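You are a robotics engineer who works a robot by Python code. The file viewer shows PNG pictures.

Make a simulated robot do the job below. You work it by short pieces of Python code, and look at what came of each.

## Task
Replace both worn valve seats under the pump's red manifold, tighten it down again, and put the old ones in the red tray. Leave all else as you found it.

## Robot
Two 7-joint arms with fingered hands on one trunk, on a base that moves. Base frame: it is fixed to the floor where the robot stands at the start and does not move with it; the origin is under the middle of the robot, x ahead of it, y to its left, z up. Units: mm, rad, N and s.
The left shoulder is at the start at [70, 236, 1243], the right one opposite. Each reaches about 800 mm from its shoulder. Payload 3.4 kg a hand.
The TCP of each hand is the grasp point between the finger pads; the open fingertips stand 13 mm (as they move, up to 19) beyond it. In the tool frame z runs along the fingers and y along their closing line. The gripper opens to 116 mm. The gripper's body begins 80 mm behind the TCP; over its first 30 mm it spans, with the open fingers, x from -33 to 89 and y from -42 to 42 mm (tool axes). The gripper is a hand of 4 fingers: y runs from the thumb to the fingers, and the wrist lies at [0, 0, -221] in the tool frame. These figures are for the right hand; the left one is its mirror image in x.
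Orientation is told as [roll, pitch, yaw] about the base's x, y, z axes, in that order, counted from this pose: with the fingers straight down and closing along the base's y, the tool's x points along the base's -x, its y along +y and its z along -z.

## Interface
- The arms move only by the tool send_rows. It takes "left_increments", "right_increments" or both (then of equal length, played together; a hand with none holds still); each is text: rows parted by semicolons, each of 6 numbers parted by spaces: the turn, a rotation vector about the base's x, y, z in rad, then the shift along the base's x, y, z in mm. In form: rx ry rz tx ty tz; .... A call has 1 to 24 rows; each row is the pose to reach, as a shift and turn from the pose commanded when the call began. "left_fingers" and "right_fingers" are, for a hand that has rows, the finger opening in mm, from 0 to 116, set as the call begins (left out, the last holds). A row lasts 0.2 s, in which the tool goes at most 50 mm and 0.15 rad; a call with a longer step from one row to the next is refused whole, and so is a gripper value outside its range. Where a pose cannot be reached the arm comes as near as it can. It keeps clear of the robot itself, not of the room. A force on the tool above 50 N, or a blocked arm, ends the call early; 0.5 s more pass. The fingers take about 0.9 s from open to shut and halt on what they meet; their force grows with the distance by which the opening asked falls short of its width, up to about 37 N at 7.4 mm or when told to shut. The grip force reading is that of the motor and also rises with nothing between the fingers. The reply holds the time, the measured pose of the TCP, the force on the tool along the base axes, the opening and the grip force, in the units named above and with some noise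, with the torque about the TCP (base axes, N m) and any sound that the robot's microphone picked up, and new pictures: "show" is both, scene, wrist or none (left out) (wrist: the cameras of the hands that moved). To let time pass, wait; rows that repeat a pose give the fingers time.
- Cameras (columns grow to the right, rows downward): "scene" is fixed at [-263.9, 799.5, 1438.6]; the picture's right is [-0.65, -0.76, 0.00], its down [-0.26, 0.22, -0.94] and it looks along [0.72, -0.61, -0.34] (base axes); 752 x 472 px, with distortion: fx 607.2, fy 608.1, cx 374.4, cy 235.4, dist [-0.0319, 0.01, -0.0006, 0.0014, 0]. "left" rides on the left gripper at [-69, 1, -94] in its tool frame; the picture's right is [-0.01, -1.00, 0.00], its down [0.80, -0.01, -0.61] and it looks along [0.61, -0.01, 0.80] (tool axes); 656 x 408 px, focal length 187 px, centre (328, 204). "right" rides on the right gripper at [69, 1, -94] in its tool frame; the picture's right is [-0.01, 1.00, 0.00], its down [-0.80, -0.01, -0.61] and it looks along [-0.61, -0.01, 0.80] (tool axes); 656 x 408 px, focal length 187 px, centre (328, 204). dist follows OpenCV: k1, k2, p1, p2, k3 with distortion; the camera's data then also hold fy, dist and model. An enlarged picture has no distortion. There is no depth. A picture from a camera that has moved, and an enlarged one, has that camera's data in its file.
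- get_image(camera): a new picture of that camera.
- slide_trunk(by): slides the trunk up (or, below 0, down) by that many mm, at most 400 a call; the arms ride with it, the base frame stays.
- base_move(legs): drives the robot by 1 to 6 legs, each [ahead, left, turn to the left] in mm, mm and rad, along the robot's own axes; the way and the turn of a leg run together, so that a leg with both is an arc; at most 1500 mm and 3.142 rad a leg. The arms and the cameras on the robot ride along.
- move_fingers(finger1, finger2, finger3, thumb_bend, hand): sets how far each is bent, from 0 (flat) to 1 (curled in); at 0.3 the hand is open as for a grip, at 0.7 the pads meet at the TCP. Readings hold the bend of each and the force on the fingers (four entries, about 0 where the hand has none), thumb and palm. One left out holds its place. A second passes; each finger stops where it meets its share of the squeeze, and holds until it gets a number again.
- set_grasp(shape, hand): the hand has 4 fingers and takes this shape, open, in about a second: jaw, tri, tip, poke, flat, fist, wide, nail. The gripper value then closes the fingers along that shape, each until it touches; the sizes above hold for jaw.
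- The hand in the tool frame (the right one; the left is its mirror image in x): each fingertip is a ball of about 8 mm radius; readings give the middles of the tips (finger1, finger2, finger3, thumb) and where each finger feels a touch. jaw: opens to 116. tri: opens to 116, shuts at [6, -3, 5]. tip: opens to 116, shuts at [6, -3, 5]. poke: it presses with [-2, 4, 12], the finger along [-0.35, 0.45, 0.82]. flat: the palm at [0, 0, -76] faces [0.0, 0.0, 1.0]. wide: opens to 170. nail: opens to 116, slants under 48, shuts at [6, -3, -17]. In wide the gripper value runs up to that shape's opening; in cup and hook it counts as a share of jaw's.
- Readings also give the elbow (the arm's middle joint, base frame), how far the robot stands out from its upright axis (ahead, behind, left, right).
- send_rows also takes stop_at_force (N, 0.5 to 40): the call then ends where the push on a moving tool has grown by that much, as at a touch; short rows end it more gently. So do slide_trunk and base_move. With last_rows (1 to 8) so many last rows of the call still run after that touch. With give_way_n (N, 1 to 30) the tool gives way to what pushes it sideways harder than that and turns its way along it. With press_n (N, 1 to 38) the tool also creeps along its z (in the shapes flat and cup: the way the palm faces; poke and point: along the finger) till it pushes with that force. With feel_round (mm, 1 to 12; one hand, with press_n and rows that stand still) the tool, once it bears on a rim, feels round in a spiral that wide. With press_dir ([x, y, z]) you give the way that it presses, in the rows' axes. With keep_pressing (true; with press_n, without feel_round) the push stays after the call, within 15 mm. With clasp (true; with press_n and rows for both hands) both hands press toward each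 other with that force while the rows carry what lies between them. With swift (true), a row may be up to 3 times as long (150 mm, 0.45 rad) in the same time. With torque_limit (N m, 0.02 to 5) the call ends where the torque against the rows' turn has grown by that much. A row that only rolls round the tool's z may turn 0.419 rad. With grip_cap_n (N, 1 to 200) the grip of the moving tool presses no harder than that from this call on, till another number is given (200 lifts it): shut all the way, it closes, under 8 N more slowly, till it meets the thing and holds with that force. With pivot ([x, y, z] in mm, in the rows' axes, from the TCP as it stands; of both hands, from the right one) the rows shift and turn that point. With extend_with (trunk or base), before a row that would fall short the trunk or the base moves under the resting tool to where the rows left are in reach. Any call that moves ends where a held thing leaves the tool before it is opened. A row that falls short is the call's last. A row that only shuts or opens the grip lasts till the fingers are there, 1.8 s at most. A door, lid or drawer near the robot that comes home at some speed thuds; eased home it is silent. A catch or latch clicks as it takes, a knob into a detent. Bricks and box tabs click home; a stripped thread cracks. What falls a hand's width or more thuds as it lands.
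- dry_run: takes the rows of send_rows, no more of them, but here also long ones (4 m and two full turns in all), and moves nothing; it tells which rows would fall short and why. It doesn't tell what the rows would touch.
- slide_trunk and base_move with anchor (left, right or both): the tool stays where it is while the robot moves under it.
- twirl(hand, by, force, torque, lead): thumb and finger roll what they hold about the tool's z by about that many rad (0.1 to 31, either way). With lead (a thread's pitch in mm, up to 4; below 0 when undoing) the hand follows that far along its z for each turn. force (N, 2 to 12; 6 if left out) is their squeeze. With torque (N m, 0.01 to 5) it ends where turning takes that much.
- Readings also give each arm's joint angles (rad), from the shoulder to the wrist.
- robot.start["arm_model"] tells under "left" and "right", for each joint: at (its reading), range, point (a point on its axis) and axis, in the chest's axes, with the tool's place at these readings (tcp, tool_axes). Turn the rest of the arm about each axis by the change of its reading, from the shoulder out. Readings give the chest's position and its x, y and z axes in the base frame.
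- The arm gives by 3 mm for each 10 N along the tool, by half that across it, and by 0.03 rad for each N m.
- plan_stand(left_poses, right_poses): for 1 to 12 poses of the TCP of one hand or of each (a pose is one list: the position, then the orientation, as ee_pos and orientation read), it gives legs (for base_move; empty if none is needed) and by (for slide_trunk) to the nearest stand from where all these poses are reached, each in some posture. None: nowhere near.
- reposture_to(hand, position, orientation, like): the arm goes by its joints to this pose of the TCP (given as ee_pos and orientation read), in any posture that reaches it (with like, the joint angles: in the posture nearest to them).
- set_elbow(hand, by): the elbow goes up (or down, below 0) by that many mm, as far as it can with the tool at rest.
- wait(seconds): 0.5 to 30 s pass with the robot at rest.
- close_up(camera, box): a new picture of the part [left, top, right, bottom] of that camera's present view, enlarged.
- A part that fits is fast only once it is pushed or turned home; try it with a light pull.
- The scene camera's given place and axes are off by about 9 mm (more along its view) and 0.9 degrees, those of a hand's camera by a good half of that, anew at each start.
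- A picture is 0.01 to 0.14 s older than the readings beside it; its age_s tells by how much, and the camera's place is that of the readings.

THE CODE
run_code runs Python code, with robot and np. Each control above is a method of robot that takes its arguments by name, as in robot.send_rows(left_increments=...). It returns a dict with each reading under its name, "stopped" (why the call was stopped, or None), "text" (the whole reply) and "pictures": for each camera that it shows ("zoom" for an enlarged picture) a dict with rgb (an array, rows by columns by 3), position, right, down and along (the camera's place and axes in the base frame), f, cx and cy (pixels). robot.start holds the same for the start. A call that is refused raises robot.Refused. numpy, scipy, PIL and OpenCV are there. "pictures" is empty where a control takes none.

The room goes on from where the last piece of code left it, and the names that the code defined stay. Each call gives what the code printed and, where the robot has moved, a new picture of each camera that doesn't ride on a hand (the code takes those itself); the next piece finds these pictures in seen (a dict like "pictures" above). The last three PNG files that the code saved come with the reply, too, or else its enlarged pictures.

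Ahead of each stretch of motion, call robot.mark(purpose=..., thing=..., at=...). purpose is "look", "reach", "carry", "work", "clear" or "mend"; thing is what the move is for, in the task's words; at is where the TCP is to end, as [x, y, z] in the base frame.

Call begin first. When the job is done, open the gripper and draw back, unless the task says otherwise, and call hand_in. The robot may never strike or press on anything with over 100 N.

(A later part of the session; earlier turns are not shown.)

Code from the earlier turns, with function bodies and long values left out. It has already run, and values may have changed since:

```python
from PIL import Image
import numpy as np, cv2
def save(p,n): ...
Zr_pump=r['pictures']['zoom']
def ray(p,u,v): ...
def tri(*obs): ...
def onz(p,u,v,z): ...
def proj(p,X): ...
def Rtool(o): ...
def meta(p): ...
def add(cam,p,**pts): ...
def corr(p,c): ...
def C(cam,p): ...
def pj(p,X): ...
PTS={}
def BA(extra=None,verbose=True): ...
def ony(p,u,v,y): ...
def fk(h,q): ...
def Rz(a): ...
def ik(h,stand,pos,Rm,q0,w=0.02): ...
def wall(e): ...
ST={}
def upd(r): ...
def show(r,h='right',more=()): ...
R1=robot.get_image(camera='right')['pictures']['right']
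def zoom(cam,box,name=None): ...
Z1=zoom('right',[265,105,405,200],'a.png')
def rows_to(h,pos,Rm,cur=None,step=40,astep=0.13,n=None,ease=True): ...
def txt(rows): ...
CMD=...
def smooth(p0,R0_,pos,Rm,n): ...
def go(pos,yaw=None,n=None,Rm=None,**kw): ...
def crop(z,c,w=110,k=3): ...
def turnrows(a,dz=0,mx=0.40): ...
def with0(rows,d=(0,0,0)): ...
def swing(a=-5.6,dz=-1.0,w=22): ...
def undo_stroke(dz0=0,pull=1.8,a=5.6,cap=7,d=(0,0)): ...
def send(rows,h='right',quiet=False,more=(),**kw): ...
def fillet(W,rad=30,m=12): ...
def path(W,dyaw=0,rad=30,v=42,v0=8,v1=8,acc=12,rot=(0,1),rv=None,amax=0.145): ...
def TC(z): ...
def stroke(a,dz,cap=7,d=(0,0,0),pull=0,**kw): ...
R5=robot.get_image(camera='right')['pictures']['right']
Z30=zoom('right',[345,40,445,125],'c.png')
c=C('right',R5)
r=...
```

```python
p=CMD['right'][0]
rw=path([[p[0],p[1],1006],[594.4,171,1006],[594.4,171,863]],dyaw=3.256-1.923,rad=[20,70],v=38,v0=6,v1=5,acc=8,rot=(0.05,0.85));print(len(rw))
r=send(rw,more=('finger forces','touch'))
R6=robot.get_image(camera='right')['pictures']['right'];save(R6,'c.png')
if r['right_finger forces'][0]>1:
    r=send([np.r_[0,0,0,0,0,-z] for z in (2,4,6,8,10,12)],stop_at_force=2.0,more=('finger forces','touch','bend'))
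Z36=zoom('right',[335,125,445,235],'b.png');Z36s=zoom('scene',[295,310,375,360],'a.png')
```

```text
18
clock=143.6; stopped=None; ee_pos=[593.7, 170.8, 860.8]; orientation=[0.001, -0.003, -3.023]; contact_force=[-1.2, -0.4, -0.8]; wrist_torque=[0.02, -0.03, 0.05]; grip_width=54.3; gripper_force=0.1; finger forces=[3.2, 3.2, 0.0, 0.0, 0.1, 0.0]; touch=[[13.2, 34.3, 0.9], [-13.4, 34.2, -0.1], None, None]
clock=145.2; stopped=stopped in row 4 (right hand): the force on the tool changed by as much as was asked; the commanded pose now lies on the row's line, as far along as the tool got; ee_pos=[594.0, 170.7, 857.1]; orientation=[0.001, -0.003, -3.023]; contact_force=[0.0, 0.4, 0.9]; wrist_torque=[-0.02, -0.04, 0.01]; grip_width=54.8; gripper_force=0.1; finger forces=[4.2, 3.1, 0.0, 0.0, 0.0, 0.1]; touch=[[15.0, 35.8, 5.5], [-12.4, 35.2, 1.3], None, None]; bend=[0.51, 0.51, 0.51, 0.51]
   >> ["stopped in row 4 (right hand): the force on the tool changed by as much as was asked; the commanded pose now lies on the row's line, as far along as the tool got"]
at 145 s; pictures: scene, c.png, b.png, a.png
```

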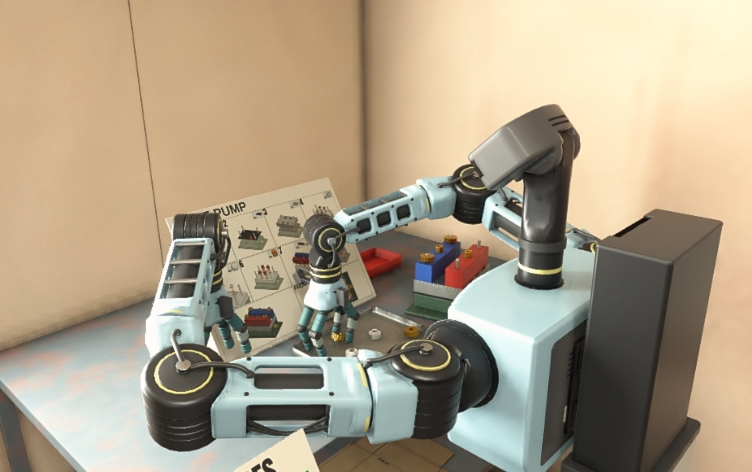

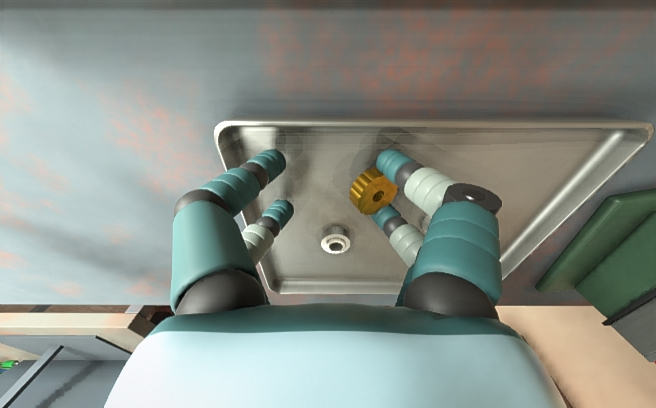

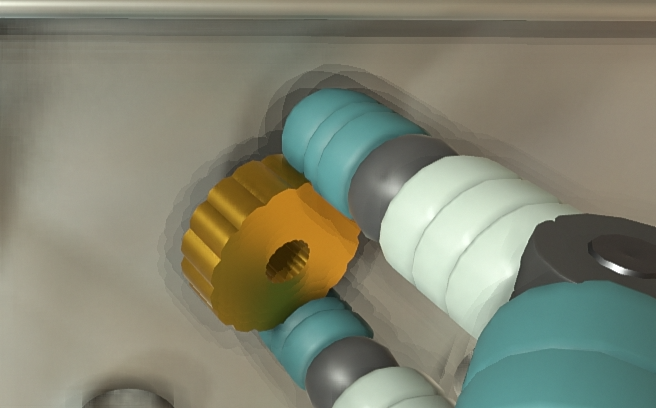

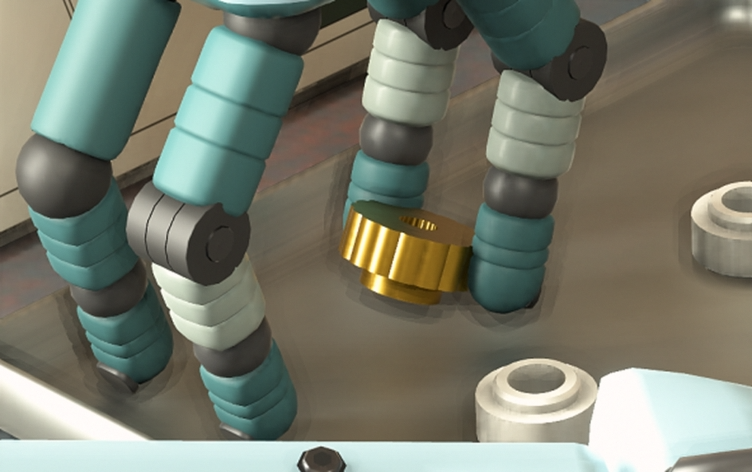

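```python
send([np.r_[0,0,0,0,0,1.2]],quiet=True)
r=robot.move_fingers(finger1=0.36,finger2=0.58,hand='right');show(r,'right',('finger forces','touch','bend','fingertips'))
print([l for l in r['text'].split('\n') if not l.startswith(('left','right'))])
Z37=zoom('right',[335,125,465,245],'b.png');Z37s=zoom('scene',[295,310,375,360],'a.png')
```

```text
clock=147.3; stopped=None; ee_pos=[592.7, 171.0, 859.4]; orientation=[0.001, -0.003, -3.023]; contact_force=[-1.0, -0.5, 0.0]; wrist_torque=[0.0, 0.0, 0.04]; grip_width=70.1; gripper_force=1.0; finger forces=[0.0, 0.2, 0.0, 0.0, 0.0, 0.0]; touch=None; bend=[0.41, 0.53, 0.51, 0.51]; fingertips=[[19.4, 48.9, 3.1], [-19.4, 33.6, 4.2], [-18.9, -36.1, 4.3], [18.9, -35.4, 5.1]]
['clock: 147.3', 'trunk travel left (down, up): [-534.0, 406.0]', 'robot x, y, heading: [130.0, 93.9, 0.085]', 'stands out: [567.0, 263.0, 529.0, 299.0]', 'chest position: [130.7, 96.6, 1026.5]', 'chest axes: [[0.9961, 0.0878, -0.003], [-0.0878, 0.9961, -0.0013], [0.0028, 0.0015, 1.0]]']
at 147 s; pictures: scene, b.png, a.png
```

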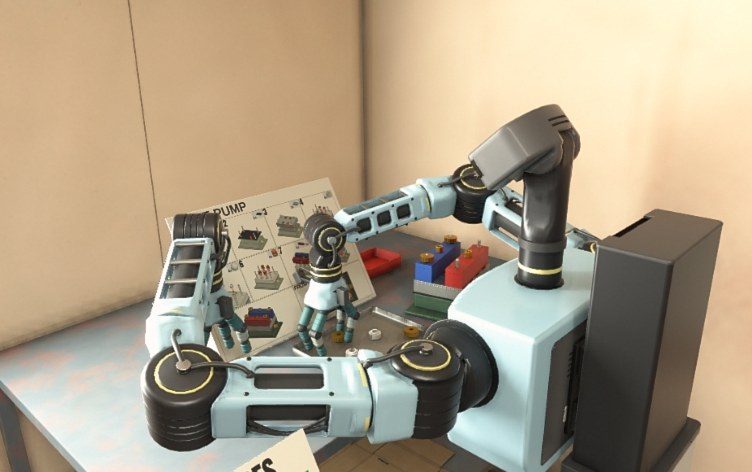

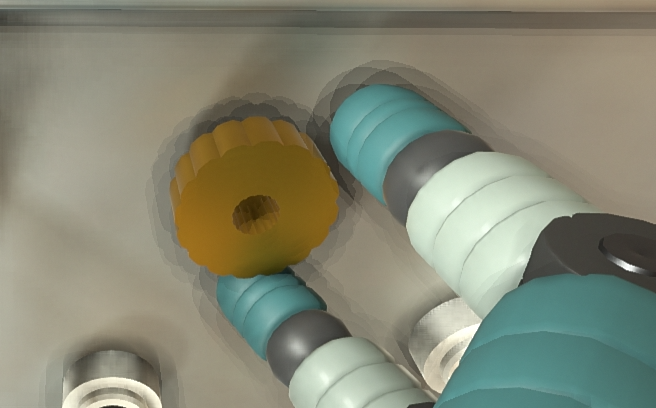

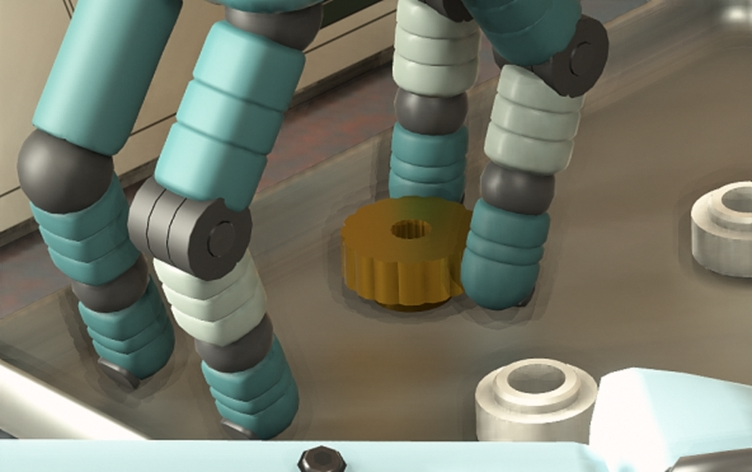

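```python
nb=onz(TC(Z37),255,214,ST['right_ee_pos'][2]-854.3);NUT_B=dict(pos=np.array([593.5,170.8,0])+Rtool([0,0,3.259])@np.array([nb[0],nb[1],0]));print(nb,NUT_B,onz(C('scene',Z37s),411,229,854.3))
robot.mark(purpose='clear',thing='right thumb nut',at=[593.5,170.8,885])
r=send([np.r_[0,0,0,-1,0,z] for z in (4,12,25)],more=('finger forces',))
assert max(r['right_finger forces'])<0.6
robot.mark(purpose='reach',thing='red manifold',at=[542.8,-179.6,951])
p=CMD['right'][0]
rw=path([[p[0],p[1],1010],[542.8,-179.6,1010],[542.8,-179.6,951]],dyaw=1.923-3.259,rad=[70,25],v0=18,v1=4,acc=10,rot=(0,0.75));print(len(rw))
r=send(rw,right_fingers=49,more=('joint angles','elbow','finger forces'))
Z38s=zoom('scene',[430,225,510,285],'a.png')
Z38=zoom('right',[270,20,390,290],'b.png');Z38t=zoom('scene',[295,310,375,360],'c.png')
```

```text
[ 4.7 29.3  5.1] {'pos': array([601.59978116, 142.25225849,   0.        ])} [600.5 141.1 854.3]
clock=148.5; stopped=None; ee_pos=[594.6, 170.1, 884.4]; orientation=[0.001, -0.003, -3.023]; contact_force=[-0.9, 0.2, -0.3]; wrist_torque=[-0.03, -0.02, -0.01]; grip_width=73.2; gripper_force=0.0; finger forces=[0.1, 0.1, 0.0, 0.0, 0.1, 0.0]
16
clock=152.3; stopped=None; ee_pos=[542.7, -179.7, 949.5]; orientation=[-0.003, -0.004, 1.927]; contact_force=[0.8, -0.3, 0.1]; wrist_torque=[0.0, 0.02, -0.01]; grip_width=49.1; gripper_force=0.0; joint angles=[2.562, 1.237, -2.203, 2.014, -1.171, 1.735, 0.443]; elbow=[313.1, -377.4, 1113.9]; finger forces=[0.0, 0.0, 0.0, 0.0, 0.0, 0.1]
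at 152 s; pictures: scene, a.png, b.png, c.png
```

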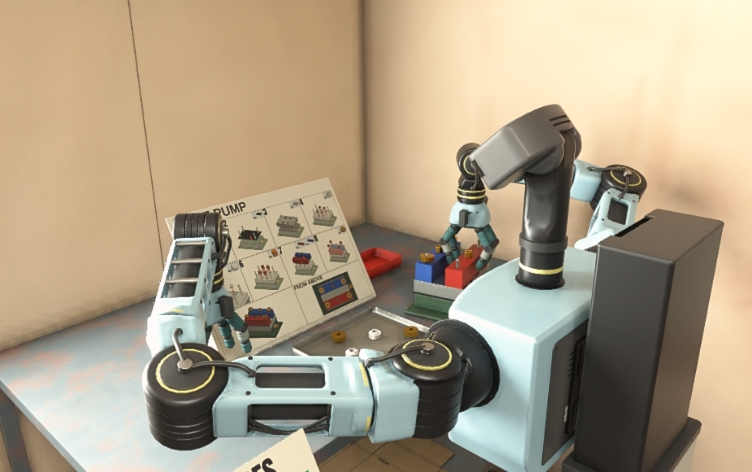

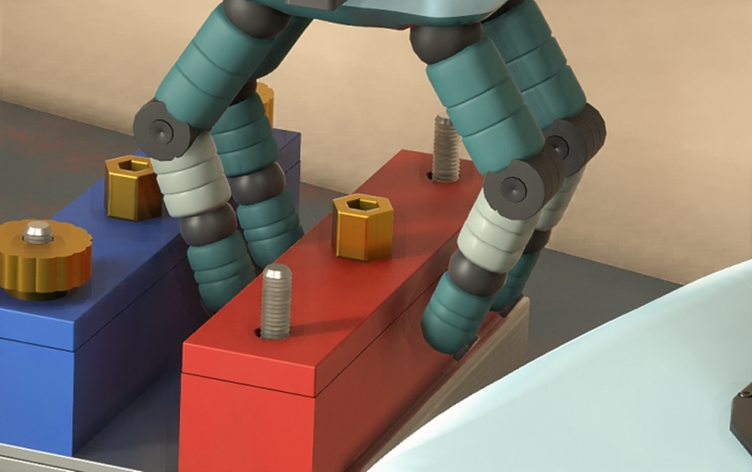

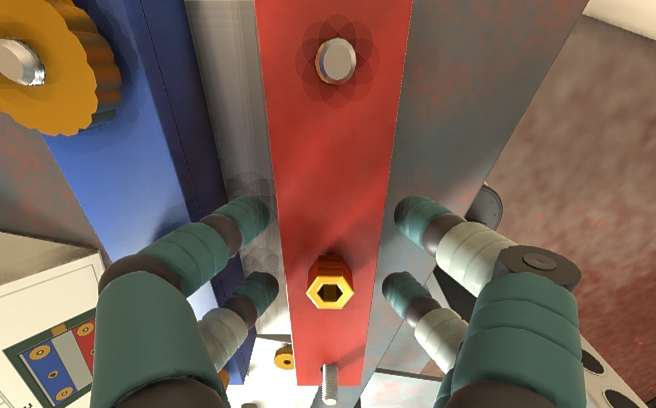

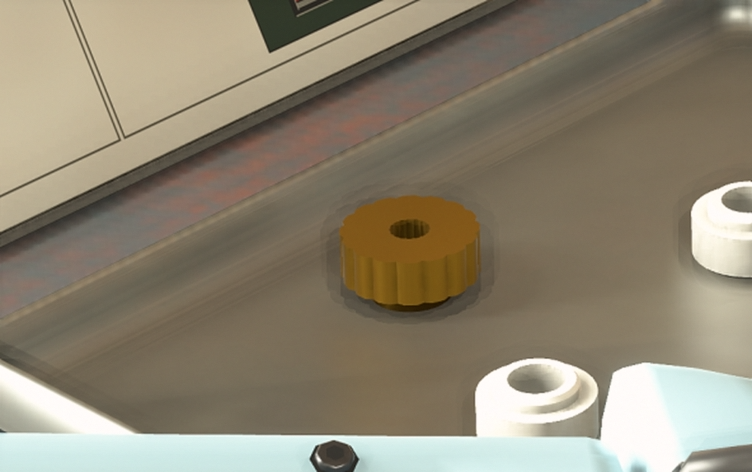

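```python
t=TC(Z38);zt=950.0
print('studB',onz(t,337.5,60,zt-969),'port',onz(t,330,293,zt-965.6),'studA',onz(t,330.5,399,zt-969))
print('edges',[onz(t,u,v,zt-951) for u,v in((255,2),(412,2),(298,385),(361,385),(275,180),(388,180))])
Rp=Z1
print('table right edge',[onz(C('right',R1),u,v,838) for u,v in((163,59),(258,276))],'pump base',[onz(C('right',Z1),u,v,845) for u,v in((70,53),)], onz(C('right',Zr_pump),145,110,845),onz(C('right',Zr_pump),190,226,845))
print('brass side port',onz(C('right',Zr_pump),171,188,865))
for yaw,pos in ((0.12,[640,-375,880]),(0.35,[640,-365,880]),(1.2,[620,-375,880])):
    rw=[np.r_[0,0,0,0,0,70],np.r_[0,0,yaw-1.923,np.array(pos)-CMD['right'][0]+[0,0,140]],np.r_[0,0,yaw-1.923,np.array(pos)-CMD['right'][0]]]
    print(robot.dry_run(right_increments=txt(rw))['text'].split('\n')[0])
    q,e,el,wr=ik('right',[126,97,0.088,-215],pos,Rtool([0,0,yaw]),np.array(ST['right_joint angles']));print(q.round(2),el.round(),wall(el),wall(wr))
```

```text
studB [ 68.    0.8 -19. ] port [  1.2  -0.3 -15.6] studA [-64.8   0.4 -19. ]
edges [array([ 78.9, -18.3,  -1. ]), array([78.7, 18.6, -1. ]), array([-81.7, -18.1,  -1. ]), array([-81.6,  18.5,  -1. ]), array([ 37.1, -18.3,  -1. ]), array([37. , 18.5, -1. ])]
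table right edge [array([ 468. , -483.3,  838. ]), array([1147.9, -412.2,  838. ])] pump base [array([ 546.3, -292.5,  845. ])] [ 545.3 -293.5  845. ] [ 674.3 -247.6  845. ]
brass side port [ 611.2 -270.3  865. ]
every row is in reach
[ 2.36  1.2  -2.41  1.31 -1.29  1.56  1.53] [ 335. -371. 1097.] 143.96616173391914 102.76826318145925
every row is in reach
[ 2.36  1.2  -2.4   1.34 -1.3   1.56  1.33] [ 335. -371. 1097.] 143.96633730617054 112.77374749431806
every row is in reach
[ 2.4   1.3  -2.37  1.41 -1.38  1.61  0.49] [ 316. -384. 1083.] 134.0704238388961 105.26516016263224
at 152 s; pictures: scene
```

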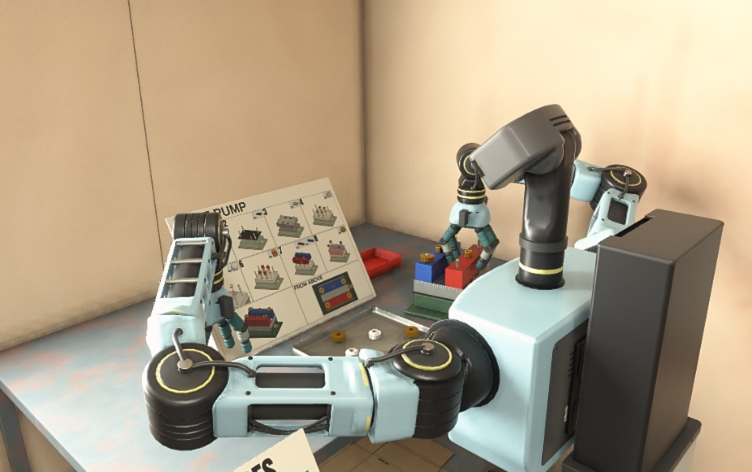

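```python
robot.mark(purpose='carry',thing='red manifold, off its studs',at=[542.8,-179.6,1022])
MAN_CMD=(CMD['right'][0].copy(),CMD['right'][1].copy())
r=send([np.zeros(6)]*3,right_fingers=0,grip_cap_n=30,more=('finger forces','fingertips','mean force'))
ZM_ref=zoom('right',[270,20,390,290]);ZM_refs=zoom('scene',[430,225,510,285])
r=send([np.r_[0,0,0,0,0,z] for z in (3,8,16,26,36,46,56,64,71)],stop_at_force=18,more=('finger forces','joint angles','elbow'))
Z39s=zoom('scene',[425,205,515,295],'a.png')
Z39=zoom('right',[270,20,390,290],'b.png')
```

```text
clock=154.6; stopped=None; ee_pos=[543.4, -179.8, 950.4]; orientation=[0.002, -0.006, 1.918]; contact_force=[0.1, -1.0, 0.2]; wrist_torque=[0.0, 0.0, 0.07]; grip_width=33.6; gripper_force=30.4; finger forces=[28.5, 27.0, 26.0, 0.0, 28.9, 0.1]; fingertips=[[19.5, 23.7, 5.1], [-19.3, 23.6, 4.0], [-19.0, -22.5, 4.0], [19.2, -22.7, 4.2]]; mean force=[0.29, 0.27, -0.06]
clock=158.5; stopped=None; ee_pos=[543.6, -176.7, 1023.4]; orientation=[0.0, -0.006, 1.918]; contact_force=[0.2, -0.2, -5.6]; wrist_torque=[-0.02, 0.01, -0.01]; grip_width=33.6; gripper_force=29.6; finger forces=[29.2, 26.9, 27.0, 0.0, 29.4, 0.0]; joint angles=[2.609, 1.131, -2.087, 1.857, -1.051, 1.878, 0.438]; elbow=[322.7, -362.3, 1138.9]
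at 159 s; pictures: scene, a.png, b.png
```

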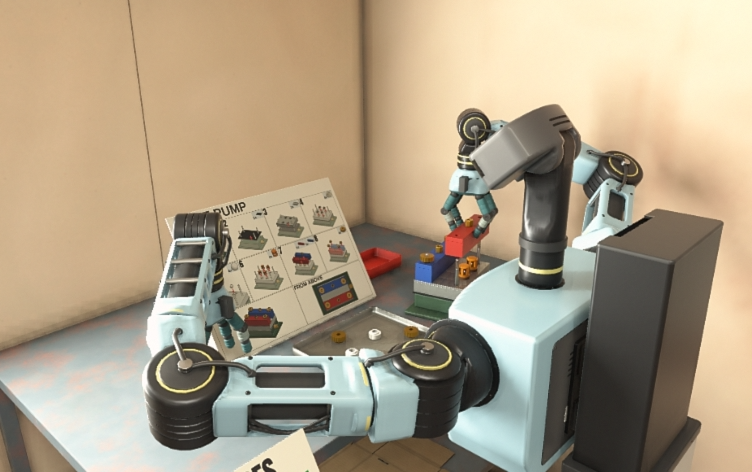

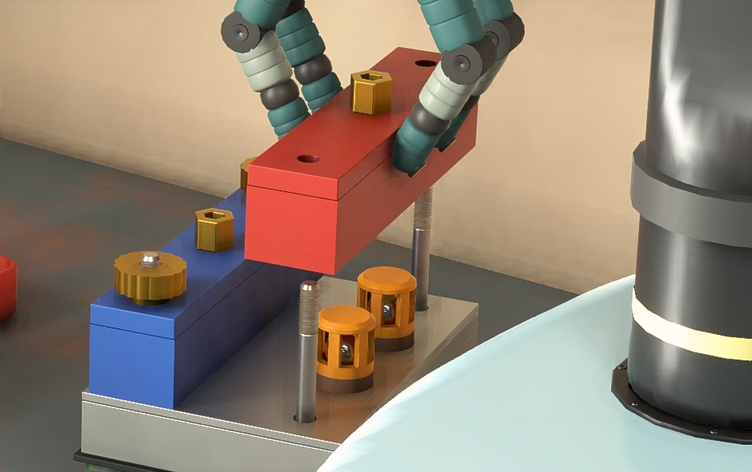

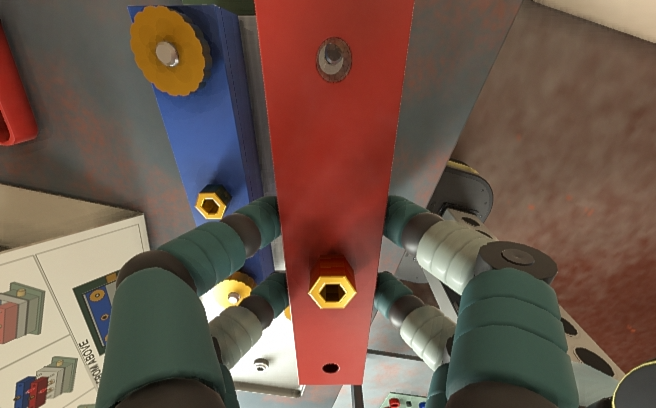

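```python
robot.mark(purpose='carry',thing='red manifold, to the table beside the pump',at=[625,-360,876])
p=CMD['right'][0]
rw=path([[625,-360,1024],[625,-360,886]],dyaw=0.5-1.923,rad=[45],v=34,v0=7,v1=6,acc=8,rot=(0,0.72));print(len(rw))
d=robot.dry_run(right_increments=txt(rw));print(d['text'].split('\n')[0]);assert 'every row' in d['text']
r=send(rw,more=('finger forces','joint angles','elbow'));print(r['stands out'])
r=send([np.r_[0,0,0,0,0,-z] for z in (3,6,8,10,12,14,16)],stop_at_force=6,more=('finger forces',))
Z40=zoom('right',[0,0,656,408],'b.png')
Z40s=zoom('scene',[445,240,495,290],'a.png')
```

```text
14
every row is in reach
clock=162.5; stopped=None; ee_pos=[625.0, -359.4, 887.8]; orientation=[0.003, 0.002, 0.498]; contact_force=[0.6, 1.0, -4.2]; wrist_torque=[-0.02, -0.01, 0.02]; grip_width=33.6; gripper_force=30.0; finger forces=[28.3, 27.4, 26.3, 0.0, 29.3, 0.0]; joint angles=[2.292, 1.309, -2.199, 1.445, -1.408, 1.667, 1.246]; elbow=[319.4, -380.2, 1078.5]
[563.0, 263.0, 527.0, 566.0]
clock=164.7; stopped=stopped in row 7 (right hand): the force on the tool changed by as much as was asked; the commanded pose now lies on the row's line, as far along as the tool got; ee_pos=[625.0, -360.1, 873.6]; orientation=[0.006, -0.007, 0.497]; contact_force=[-0.4, -0.3, -2.6]; wrist_torque=[0.11, -0.07, 0.01]; grip_width=33.6; gripper_force=29.5; finger forces=[28.4, 28.3, 27.3, 0.1, 29.5, 0.0]
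   >> ["stopped in row 7 (right hand): the force on the tool changed by as much as was asked; the commanded pose now lies on the row's line, as far along as the tool got"]
at 165 s; pictures: scene, b.png, a.png
```

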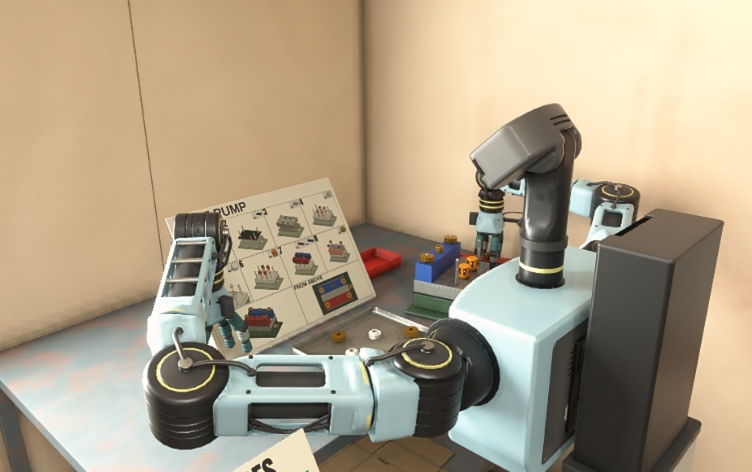

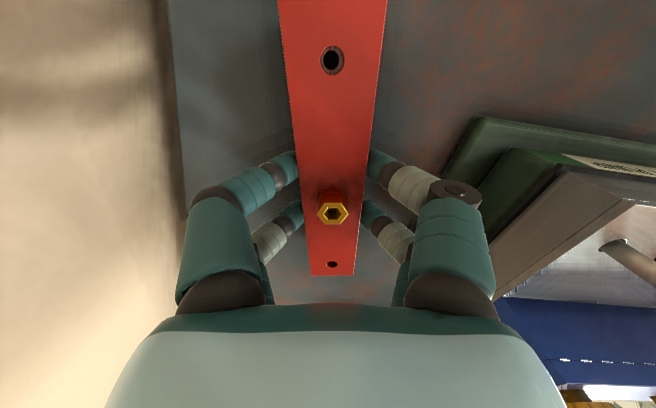

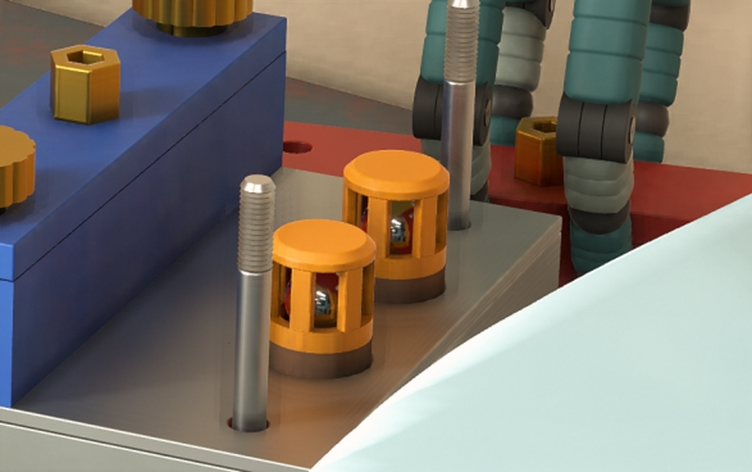

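```python
MAN_PARK=(CMD['right'][0].copy(),CMD['right'][1].copy())
c=C('scene',Z40s);print(c['f'])
A_,B_=PTS['sA'],PTS['sB'];ux=np.r_[(B_-A_)[:2],0];ux/=np.linalg.norm(ux);nn=np.array([-ux[1],ux[0],0])
def onplane(p,u,v):
    o,d=ray(p,u,v);t=((A_-o)@nn)/(d@nn);X=o+t*d;return X.round(1),round((X-A_)@ux,1),round(t*(d@p['along'])/p['f'],4)
for nm,uv in dict(studA_top=(258,180),studA_bot=(248,424),studB_bot=(457,224),cage1=(323.5,238),cage2=(396.5,168),seat1_bot=(320,359),seat2_bot=(394,285),ball1=(321,305),ball2=(394,232)).items(): print(nm,onplane(c,*uv))
Image.fromarray(cv2.resize(Z40s['rgb'][130:400,240:480],None,fx=3.5,fy=3.5,interpolation=cv2.INTER_CUBIC)).save('a.png')
print(ux,nn)
```

```text
5730.6
studA_top (array([ 519.2, -116.8,  970.2]), np.float64(-0.1), np.float64(0.2228))
studA_bot (array([ 519.1, -116.4,  911.1]), np.float64(-0.6), np.float64(0.2261))
studB_bot (array([ 567.7, -248.7,  909.1]), np.float64(140.4), np.float64(0.2466))
cage1 (array([ 534.6, -158.5,  940.2]), np.float64(44.3), np.float64(0.2309))
cage2 (array([ 551.4, -204.3,  940.5]), np.float64(93.2), np.float64(0.238))
seat1_bot (array([ 534.9, -159.5,  909.4]), np.float64(45.4), np.float64(0.2329))
seat2_bot (array([ 552.2, -206.4,  909.5]), np.float64(95.3), np.float64(0.2401))
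ball1 (array([ 534.6, -158.7,  923.4]), np.float64(44.5), np.float64(0.2319))
ball2 (array([ 551.6, -204.7,  923.9]), np.float64(93.5), np.float64(0.239))
[ 0.345066   -0.93857842  0.        ] [0.93857842 0.345066   0.        ]
at 165 s; pictures: a.png
```

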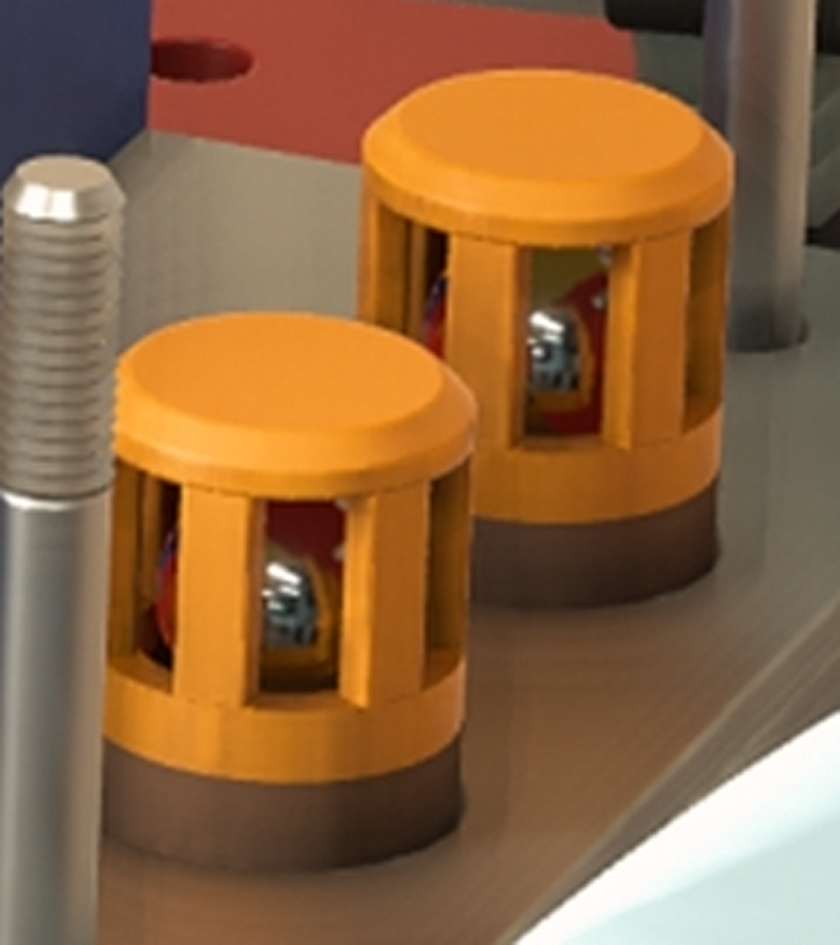

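```python
M=(PTS['sA']+PTS['sB'])/2;V1=(M-24*ux)[:2];V2=(M+24*ux)[:2]
Y1=np.radians(200.2-28);Y2=np.radians(200.2+28)
def tcp_for(xy,yaw,z,off=(19,0)):
    return np.r_[xy[0],xy[1],z]-Rtool([0,0,yaw])@np.array([off[0],off[1],0])
T=tcp_for(V1,Y1,992);print(V1,V2,T)
robot.mark(purpose='reach',thing='first cage',at=[round(T[0],1),round(T[1],1),947])
p=CMD['right'][0]
rw=with0(path([[p[0],p[1],1008],[T[0],T[1],1008],T],dyaw=Y1-0.497,rad=[50,14],v0=10,v1=6,acc=10,rot=(0.16,1)));print(len(rw))
d=robot.dry_run(right_increments=txt(rw));print(d['text'].split('\n')[0]);assert 'every row' in d['text']
print(np.array(rw)[:8].round(2))
```

```text
[ 534.32123083 -157.79963729] [ 550.88439872 -202.85140162] [ 515.49702187 -155.22104141  992.        ]
22
every row is in reach
[[  0.     0.     0.     0.     0.     0.  ]
 [  0.     0.     0.     0.     0.     4.91]
 [  0.     0.     0.     0.     0.    14.73]
 [  0.     0.     0.     0.     0.    29.47]
 [  0.     0.     0.09   0.     0.    49.11]
 [  0.     0.     0.23   0.     0.    69.74]
 [  0.     0.     0.38  -0.13   0.25  90.36]
 [  0.     0.     0.52  -2.28   4.26 110.34]]
at 165 s; pictures: scene
```

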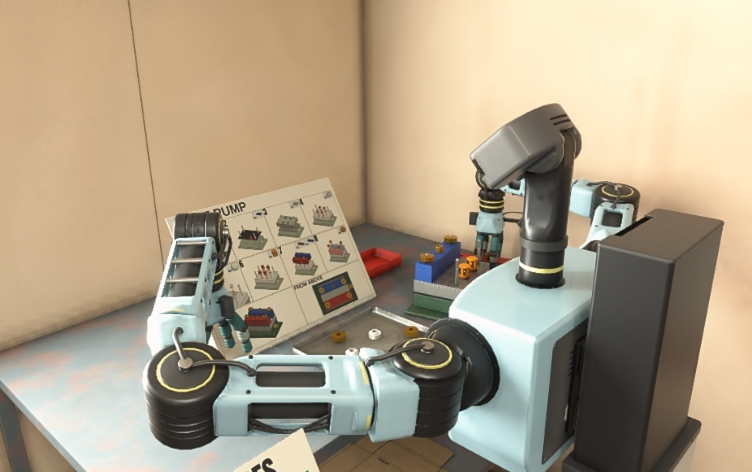

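```python
r=send(rw,right_fingers=46,more=('finger forces','joint angles','elbow'))
Z41=zoom('right',[220,60,420,260],'b.png')
Z41s=zoom('scene',[430,215,510,290],'a.png')
```

```text
clock=170.8; stopped=None; ee_pos=[515.7, -154.9, 992.2]; orientation=[0.006, 0.001, 3.007]; contact_force=[-0.4, 0.8, -0.6]; wrist_torque=[0.0, -0.01, 0.02]; grip_width=45.4; gripper_force=0.0; finger forces=[0.0, 0.0, 0.0, 0.0, 0.0, 0.0]; joint angles=[2.377, 1.22, -1.841, 2.051, -1.101, 1.878, -0.48]; elbow=[326.6, -369.8, 1108.2]
at 171 s; pictures: scene, b.png, a.png
```

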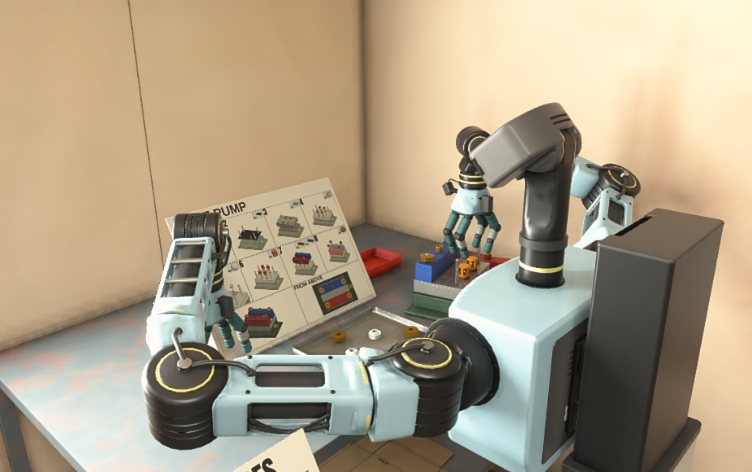

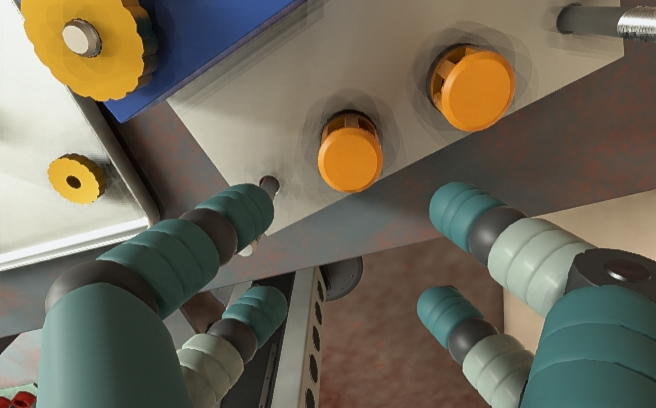

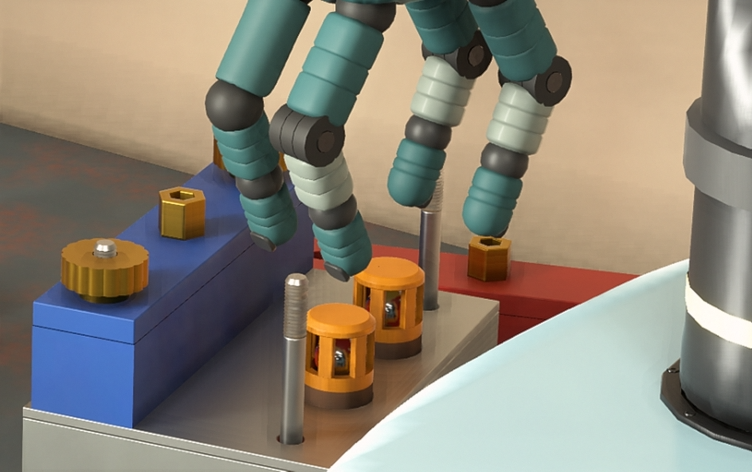

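```python
Z42=zoom('right',[300,70,420,165],'b.png')
c=C('right',Z41);cs=C('scene',Z40s)
print(tri((c,351,160),(cs,323.5,238)),tri((c,479.5,92),(cs,396.5,168)))
print('bA',onz(c,78,37,969.4),PTS['bA'],'studB base',onz(c,571,20,912),'studA base',onz(c,270,186,912),'nutA',onz(c,73.5,183,854.3))
print(onz(TC(Z41),351,160,992-942.5))
```

```text
(array([ 535.1, -158.3,  940. ]), [0.5, 0.5]) (array([ 552.1, -204.7,  940.1]), [0.3, 0.3])
bA [585.5 -94.3 969.4] [584.87202556 -92.65749913 969.50051669] studB base [ 566.  -244.5  912. ] studA base [ 519.6 -117.8  912. ] nutA [517.4  17.7 854.3]
[20.7  0.3 49.5]
at 171 s; pictures: b.png
```

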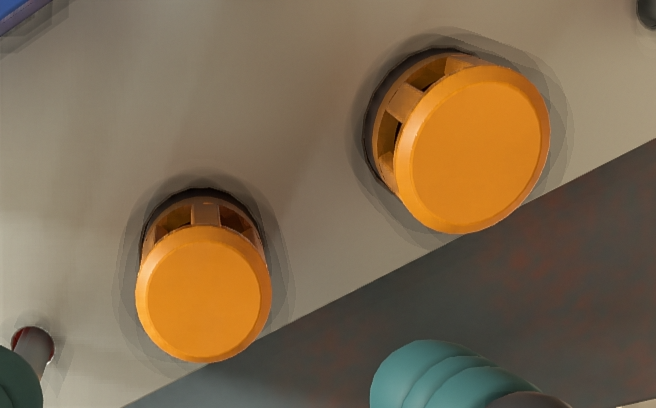

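```python
V1=np.array([535.1,-158.3]);V2=np.array([551.8,-204.2])
t=tcp_for(V1,Y1,945)-CMD['right'][0];print(t)
rw=[np.r_[0,0,0,t[0]*a,t[1]*a,t[2]*b] for a,b in((.6,.15),(1,.4),(1,.65),(1,.87),(1,1))]
r=send(rw,right_fingers=34,stop_at_force=5,more=('finger forces','fingertips'))
Z43=zoom('right',[250,110,410,220],'b.png')
Z43s=zoom('scene',[440,240,495,290],'a.png')
```

```text
[  0.77876917  -0.50036271 -47.        ]
clock=173.2; stopped=None; ee_pos=[515.8, -154.7, 943.9]; orientation=[0.006, 0.001, 3.005]; contact_force=[-0.7, -0.3, -0.3]; wrist_torque=[0.01, -0.01, 0.01]; grip_width=34.5; gripper_force=0.1; finger forces=[0.0, 0.0, 0.0, 0.1, 0.0, 0.0]; fingertips=[[19.7, 24.5, 4.3], [-19.4, 24.6, 4.8], [-20.4, -25.1, 4.7], [18.6, -25.0, 4.7]]
at 173 s; pictures: scene, b.png, a.png
```

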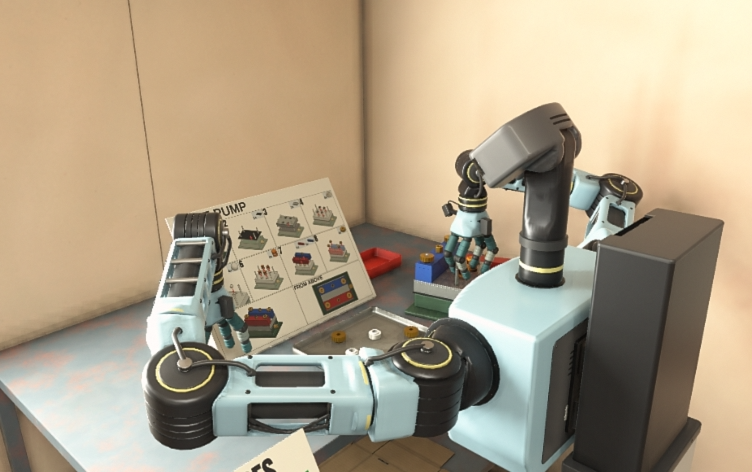

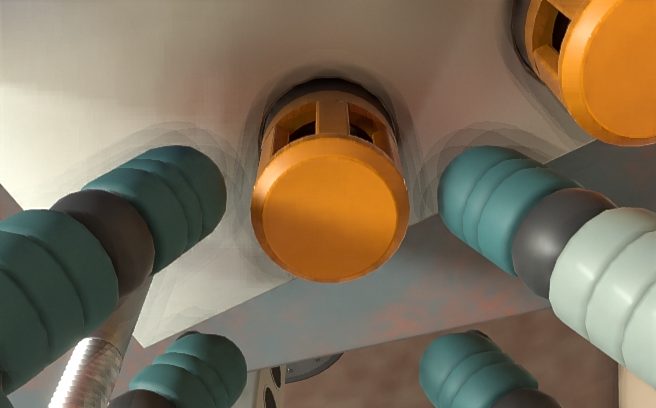

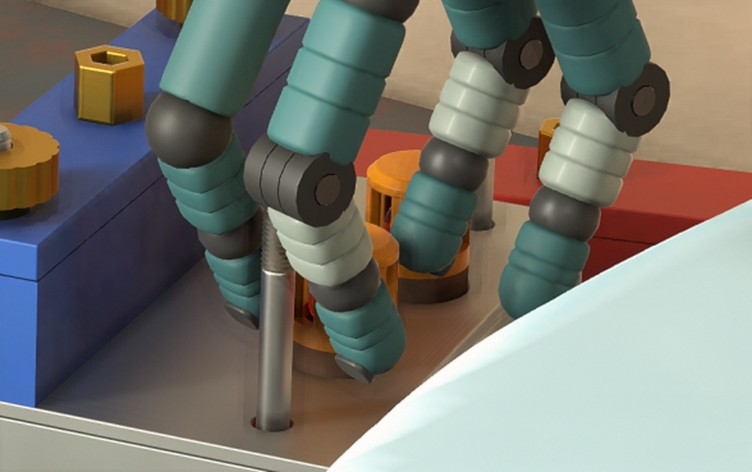

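```python
t=TC(Z43);zt=944.2
print('cage top',onz(t,330,217,zt-940),'dia',onz(t,251,209,zt-938)[1],onz(t,409,209,zt-938)[1],'seat back',onz(t,330,78,zt-912))
for zz in (5,8,10): print(zz,proj(t,[19,25,zz]),proj(t,[19,-25,zz]),proj(t,[19,0,zz]),proj(t,[-19,25,zz]))
```

```text
cage top [18.5 -0.6  4.2] dia -13.0 11.8 seat back [31.2 -0.5 32.2]
5 [495.3 211.4] [173.2 212. ] [334.  211.7] [465.1 395.6]
8 [491.6 202.8] [176.4 203.4] [333.8 203.1] [462.6 385.2]
10 [489.2 197.3] [178.5 197.9] [333.7 197.6] [460.9 378.5]
at 173 s; pictures: none, as the robot has not moved
```

```python
d=np.r_[0,0,0,-0.6,0.6,0]
r=send([d]*4,right_fingers=0,grip_cap_n=4,more=('finger forces','fingertips','touch','mean force'))
CAGE1_CMD=CMD['right'][0].copy()
Z44=zoom('right',[250,110,410,220],'c.png')
assert r['right_finger forces'][0]>1 and r['right_finger forces'][4]>1
robot.mark(purpose='carry',thing='first cage, to the table behind the pump',at=[697,-142,865])
r=send([np.r_[0,0,0,0,0,z] for z in (2,6,13,21,28)],stop_at_force=8,more=('finger forces','fingertips'))
Z45=zoom('right',[250,110,410,220],'b.png')
Z45s=zoom('scene',[440,235,495,285],'a.png')
```

```text
clock=174.9; stopped=None; ee_pos=[515.3, -154.3, 942.6]; orientation=[0.006, 0.001, 3.005]; contact_force=[-0.6, -0.1, 0.0]; wrist_torque=[0.04, -0.02, 0.0]; grip_width=13.5; gripper_force=3.6; finger forces=[2.3, 0.0, 0.0, 0.0, 2.4, 0.1]; fingertips=[[18.5, 17.7, 4.9], [-18.5, 7.6, 5.1], [-19.1, -7.4, 5.2], [18.8, -20.2, 4.7]]; touch=[[16.7, 12.6, 5.1], None, None, [19.3, -13.2, 5.4]]; mean force=[0.03, 0.12, 0.29]
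clock=176.7; stopped=None; ee_pos=[516.7, -155.1, 973.1]; orientation=[0.006, 0.001, 3.007]; contact_force=[-0.8, -0.6, 0.5]; wrist_torque=[0.03, 0.02, 0.0]; grip_width=13.4; gripper_force=4.5; finger forces=[3.6, 0.0, 0.0, 0.0, 3.6, 0.0]; fingertips=[[18.8, 17.3, 4.7], [-18.5, 5.9, 5.4], [-19.3, -6.6, 4.4], [18.8, -20.2, 4.7]]
at 177 s; pictures: scene, c.png, b.png, a.png
```

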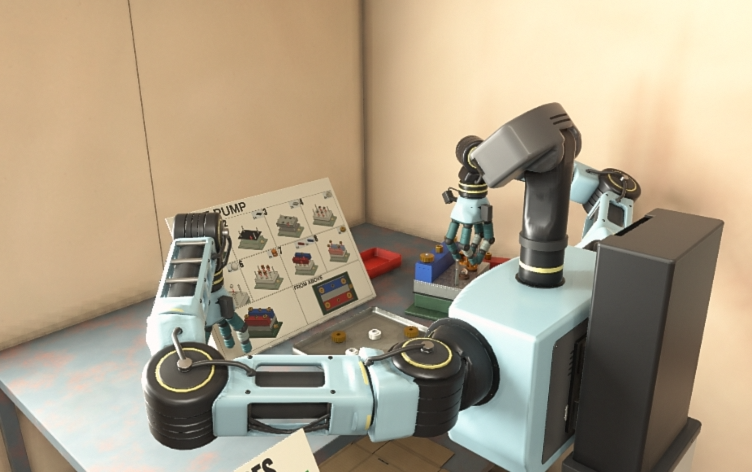

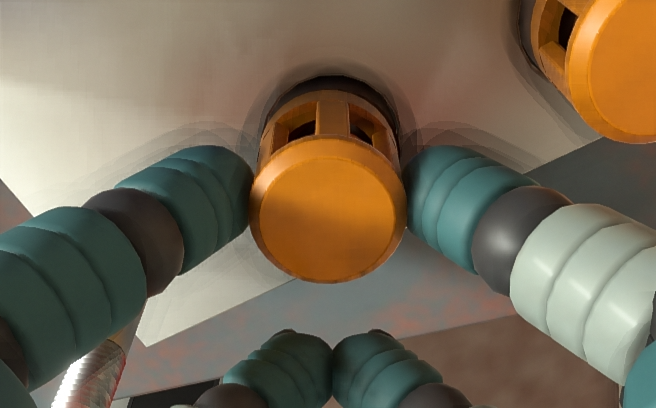

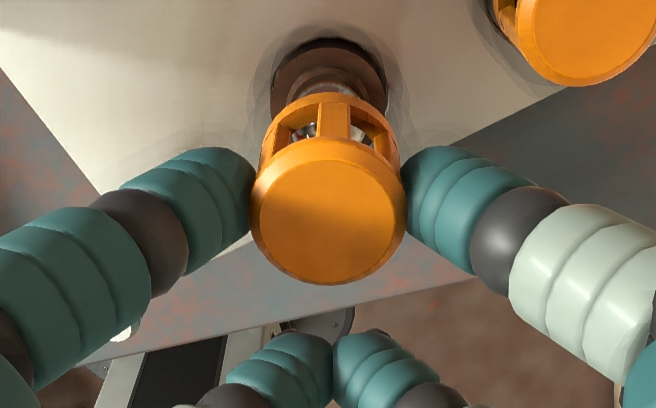

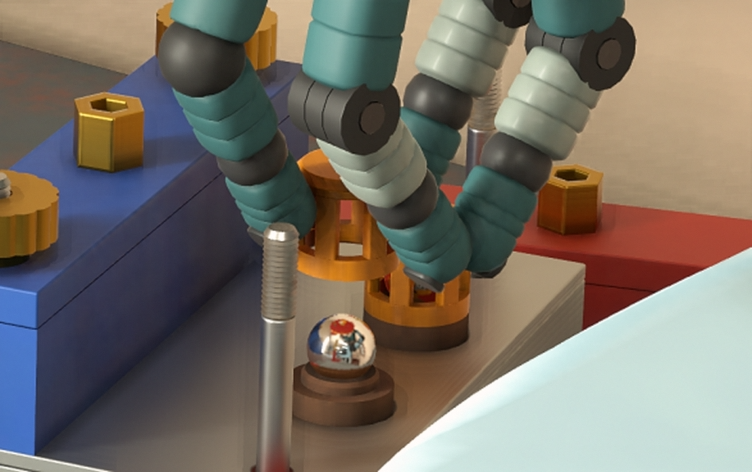

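```python
def down(mm=10,f=2.0,step=2,**kw):
    return send([np.r_[0,0,0,0,0,-z] for z in np.arange(step,mm+0.1,step)],stop_at_force=f,more=('finger forces',),**kw)
p=CMD['right'][0];T=tcp_for((716,-145),Y1,872)
rw=path([[p[0],p[1],1014],[T[0],T[1],1014],T],rad=[18,35],v0=12,v1=6,acc=11);print(len(rw))
r=send(rw,more=('finger forces','joint angles'))
Z46=zoom('right',[0,0,656,408],'c.png')
r=down(14)
Z47=zoom('right',[250,110,410,220],'b.png');Z47s=zoom('scene',[375,240,435,295],'a.png')
```

```text
12
clock=179.6; stopped=None; ee_pos=[698.1, -141.7, 873.3]; orientation=[0.002, -0.001, 3.007]; contact_force=[-0.2, -0.3, 0.4]; wrist_torque=[0.01, 0.0, -0.01]; grip_width=12.6; gripper_force=4.2; finger forces=[3.6, 0.0, 0.0, 0.1, 3.6, 0.0]; joint angles=[1.963, 0.798, -1.951, 1.375, -1.288, 1.534, -0.826]
clock=181.8; stopped=stopped in row 7 (right hand): the force on the tool changed by as much as was asked; the commanded pose now lies on the row's line, as far along as the tool got; ee_pos=[697.8, -141.5, 860.3]; orientation=[0.002, -0.001, 3.005]; contact_force=[-0.7, -0.3, -0.2]; wrist_torque=[-0.01, 0.02, 0.0]; grip_width=13.2; gripper_force=3.9; finger forces=[3.7, 0.1, 0.0, 0.1, 3.8, 0.0]
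   >> ["stopped in row 7 (right hand): the force on the tool changed by as much as was asked; the commanded pose now lies on the row's line, as far along as the tool got"]
at 182 s; pictures: scene, c.png, b.png, a.png
```

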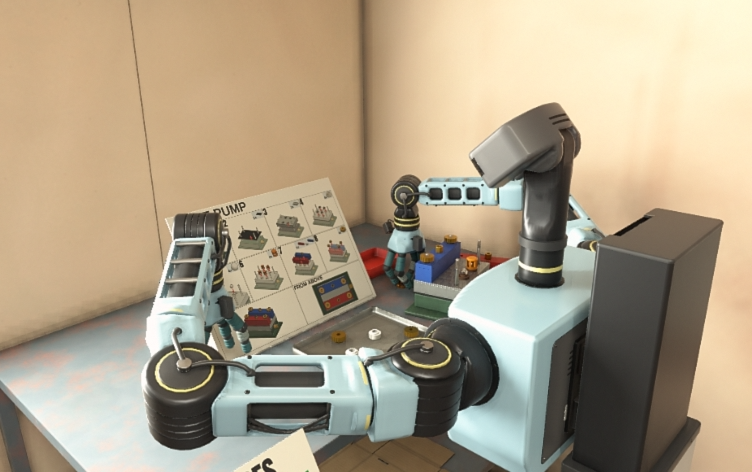

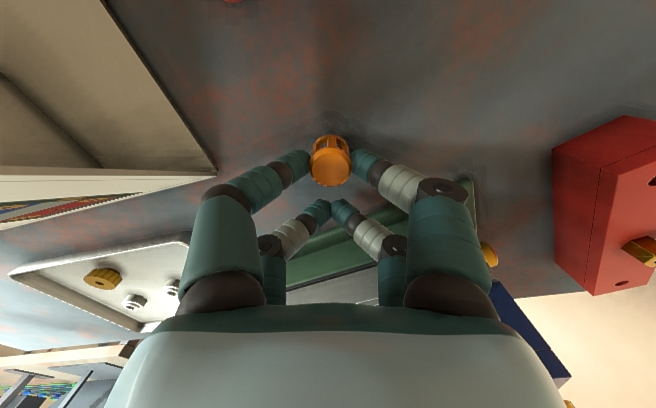

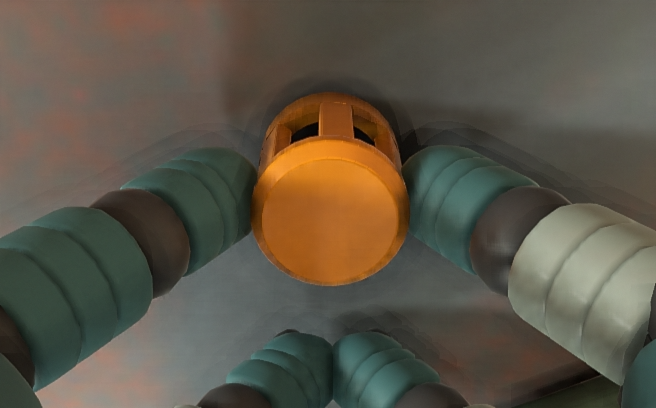

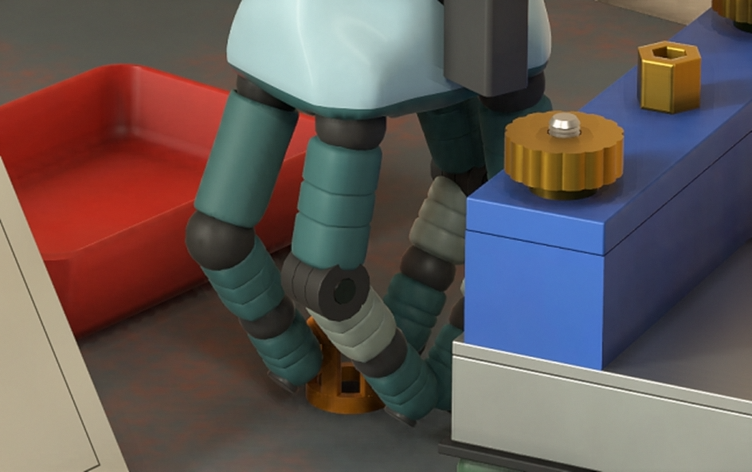

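```python
C1_PARK=CMD['right'][0].copy()
p=CMD['right'][0];T=tcp_for(V2,Y2,945)
robot.mark(purpose='reach',thing='second cage',at=list(T.round(1)))
rw=with0(path([[p[0],p[1],1012],[T[0],T[1],1012],T],dyaw=Y2-Y1,rad=[35,20],v0=8,v1=4,acc=9,rot=(0.2,0.72)));print(len(rw));print((np.array(rw)+np.r_[0,0,0,p])[:,2:].round(1))
r=send(rw,right_fingers=35,more=('finger forces','joint angles'))
Z48=zoom('right',[250,110,410,220],'b.png')
Z48s=zoom('scene',[440,240,495,290],'a.png');Z48t=zoom('scene',[375,240,435,295],'c.png')
```

```text
15
[[   0.   697.8 -141.5  860.3]
 [   0.   697.8 -141.5  867.7]
 [   0.   697.8 -141.5  883.3]
 [   0.   697.8 -141.5  907.3]
 [   0.2  697.8 -141.5  939.6]
 [   0.3  697.7 -141.5  978.3]
 [   0.4  681.1 -149.6 1009.4]
 [   0.6  646.6 -166.3 1012. ]
 [   0.7  611.7 -183.2 1012. ]
 [   0.8  576.9 -200.1 1012. ]
 [   1.   544.5 -215.8 1007.9]
 [   1.   539.1 -218.4  980.9]
 [   1.   539.1 -218.4  960.7]
 [   1.   539.1 -218.4  948.7]
 [   1.   539.1 -218.4  945. ]]
clock=185.8; stopped=None; ee_pos=[540.5, -219.0, 947.1]; orientation=[0.001, 0.0, -2.296]; contact_force=[-0.2, 0.1, 0.0]; wrist_torque=[0.0, 0.04, -0.04]; grip_width=34.3; gripper_force=0.0; finger forces=[0.0, 0.1, 0.0, 0.0, 0.0, 0.0]; joint angles=[2.175, 1.388, -1.763, 2.004, -1.3, 1.885, -1.679]
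at 186 s; pictures: scene, b.png, a.png, c.png
```

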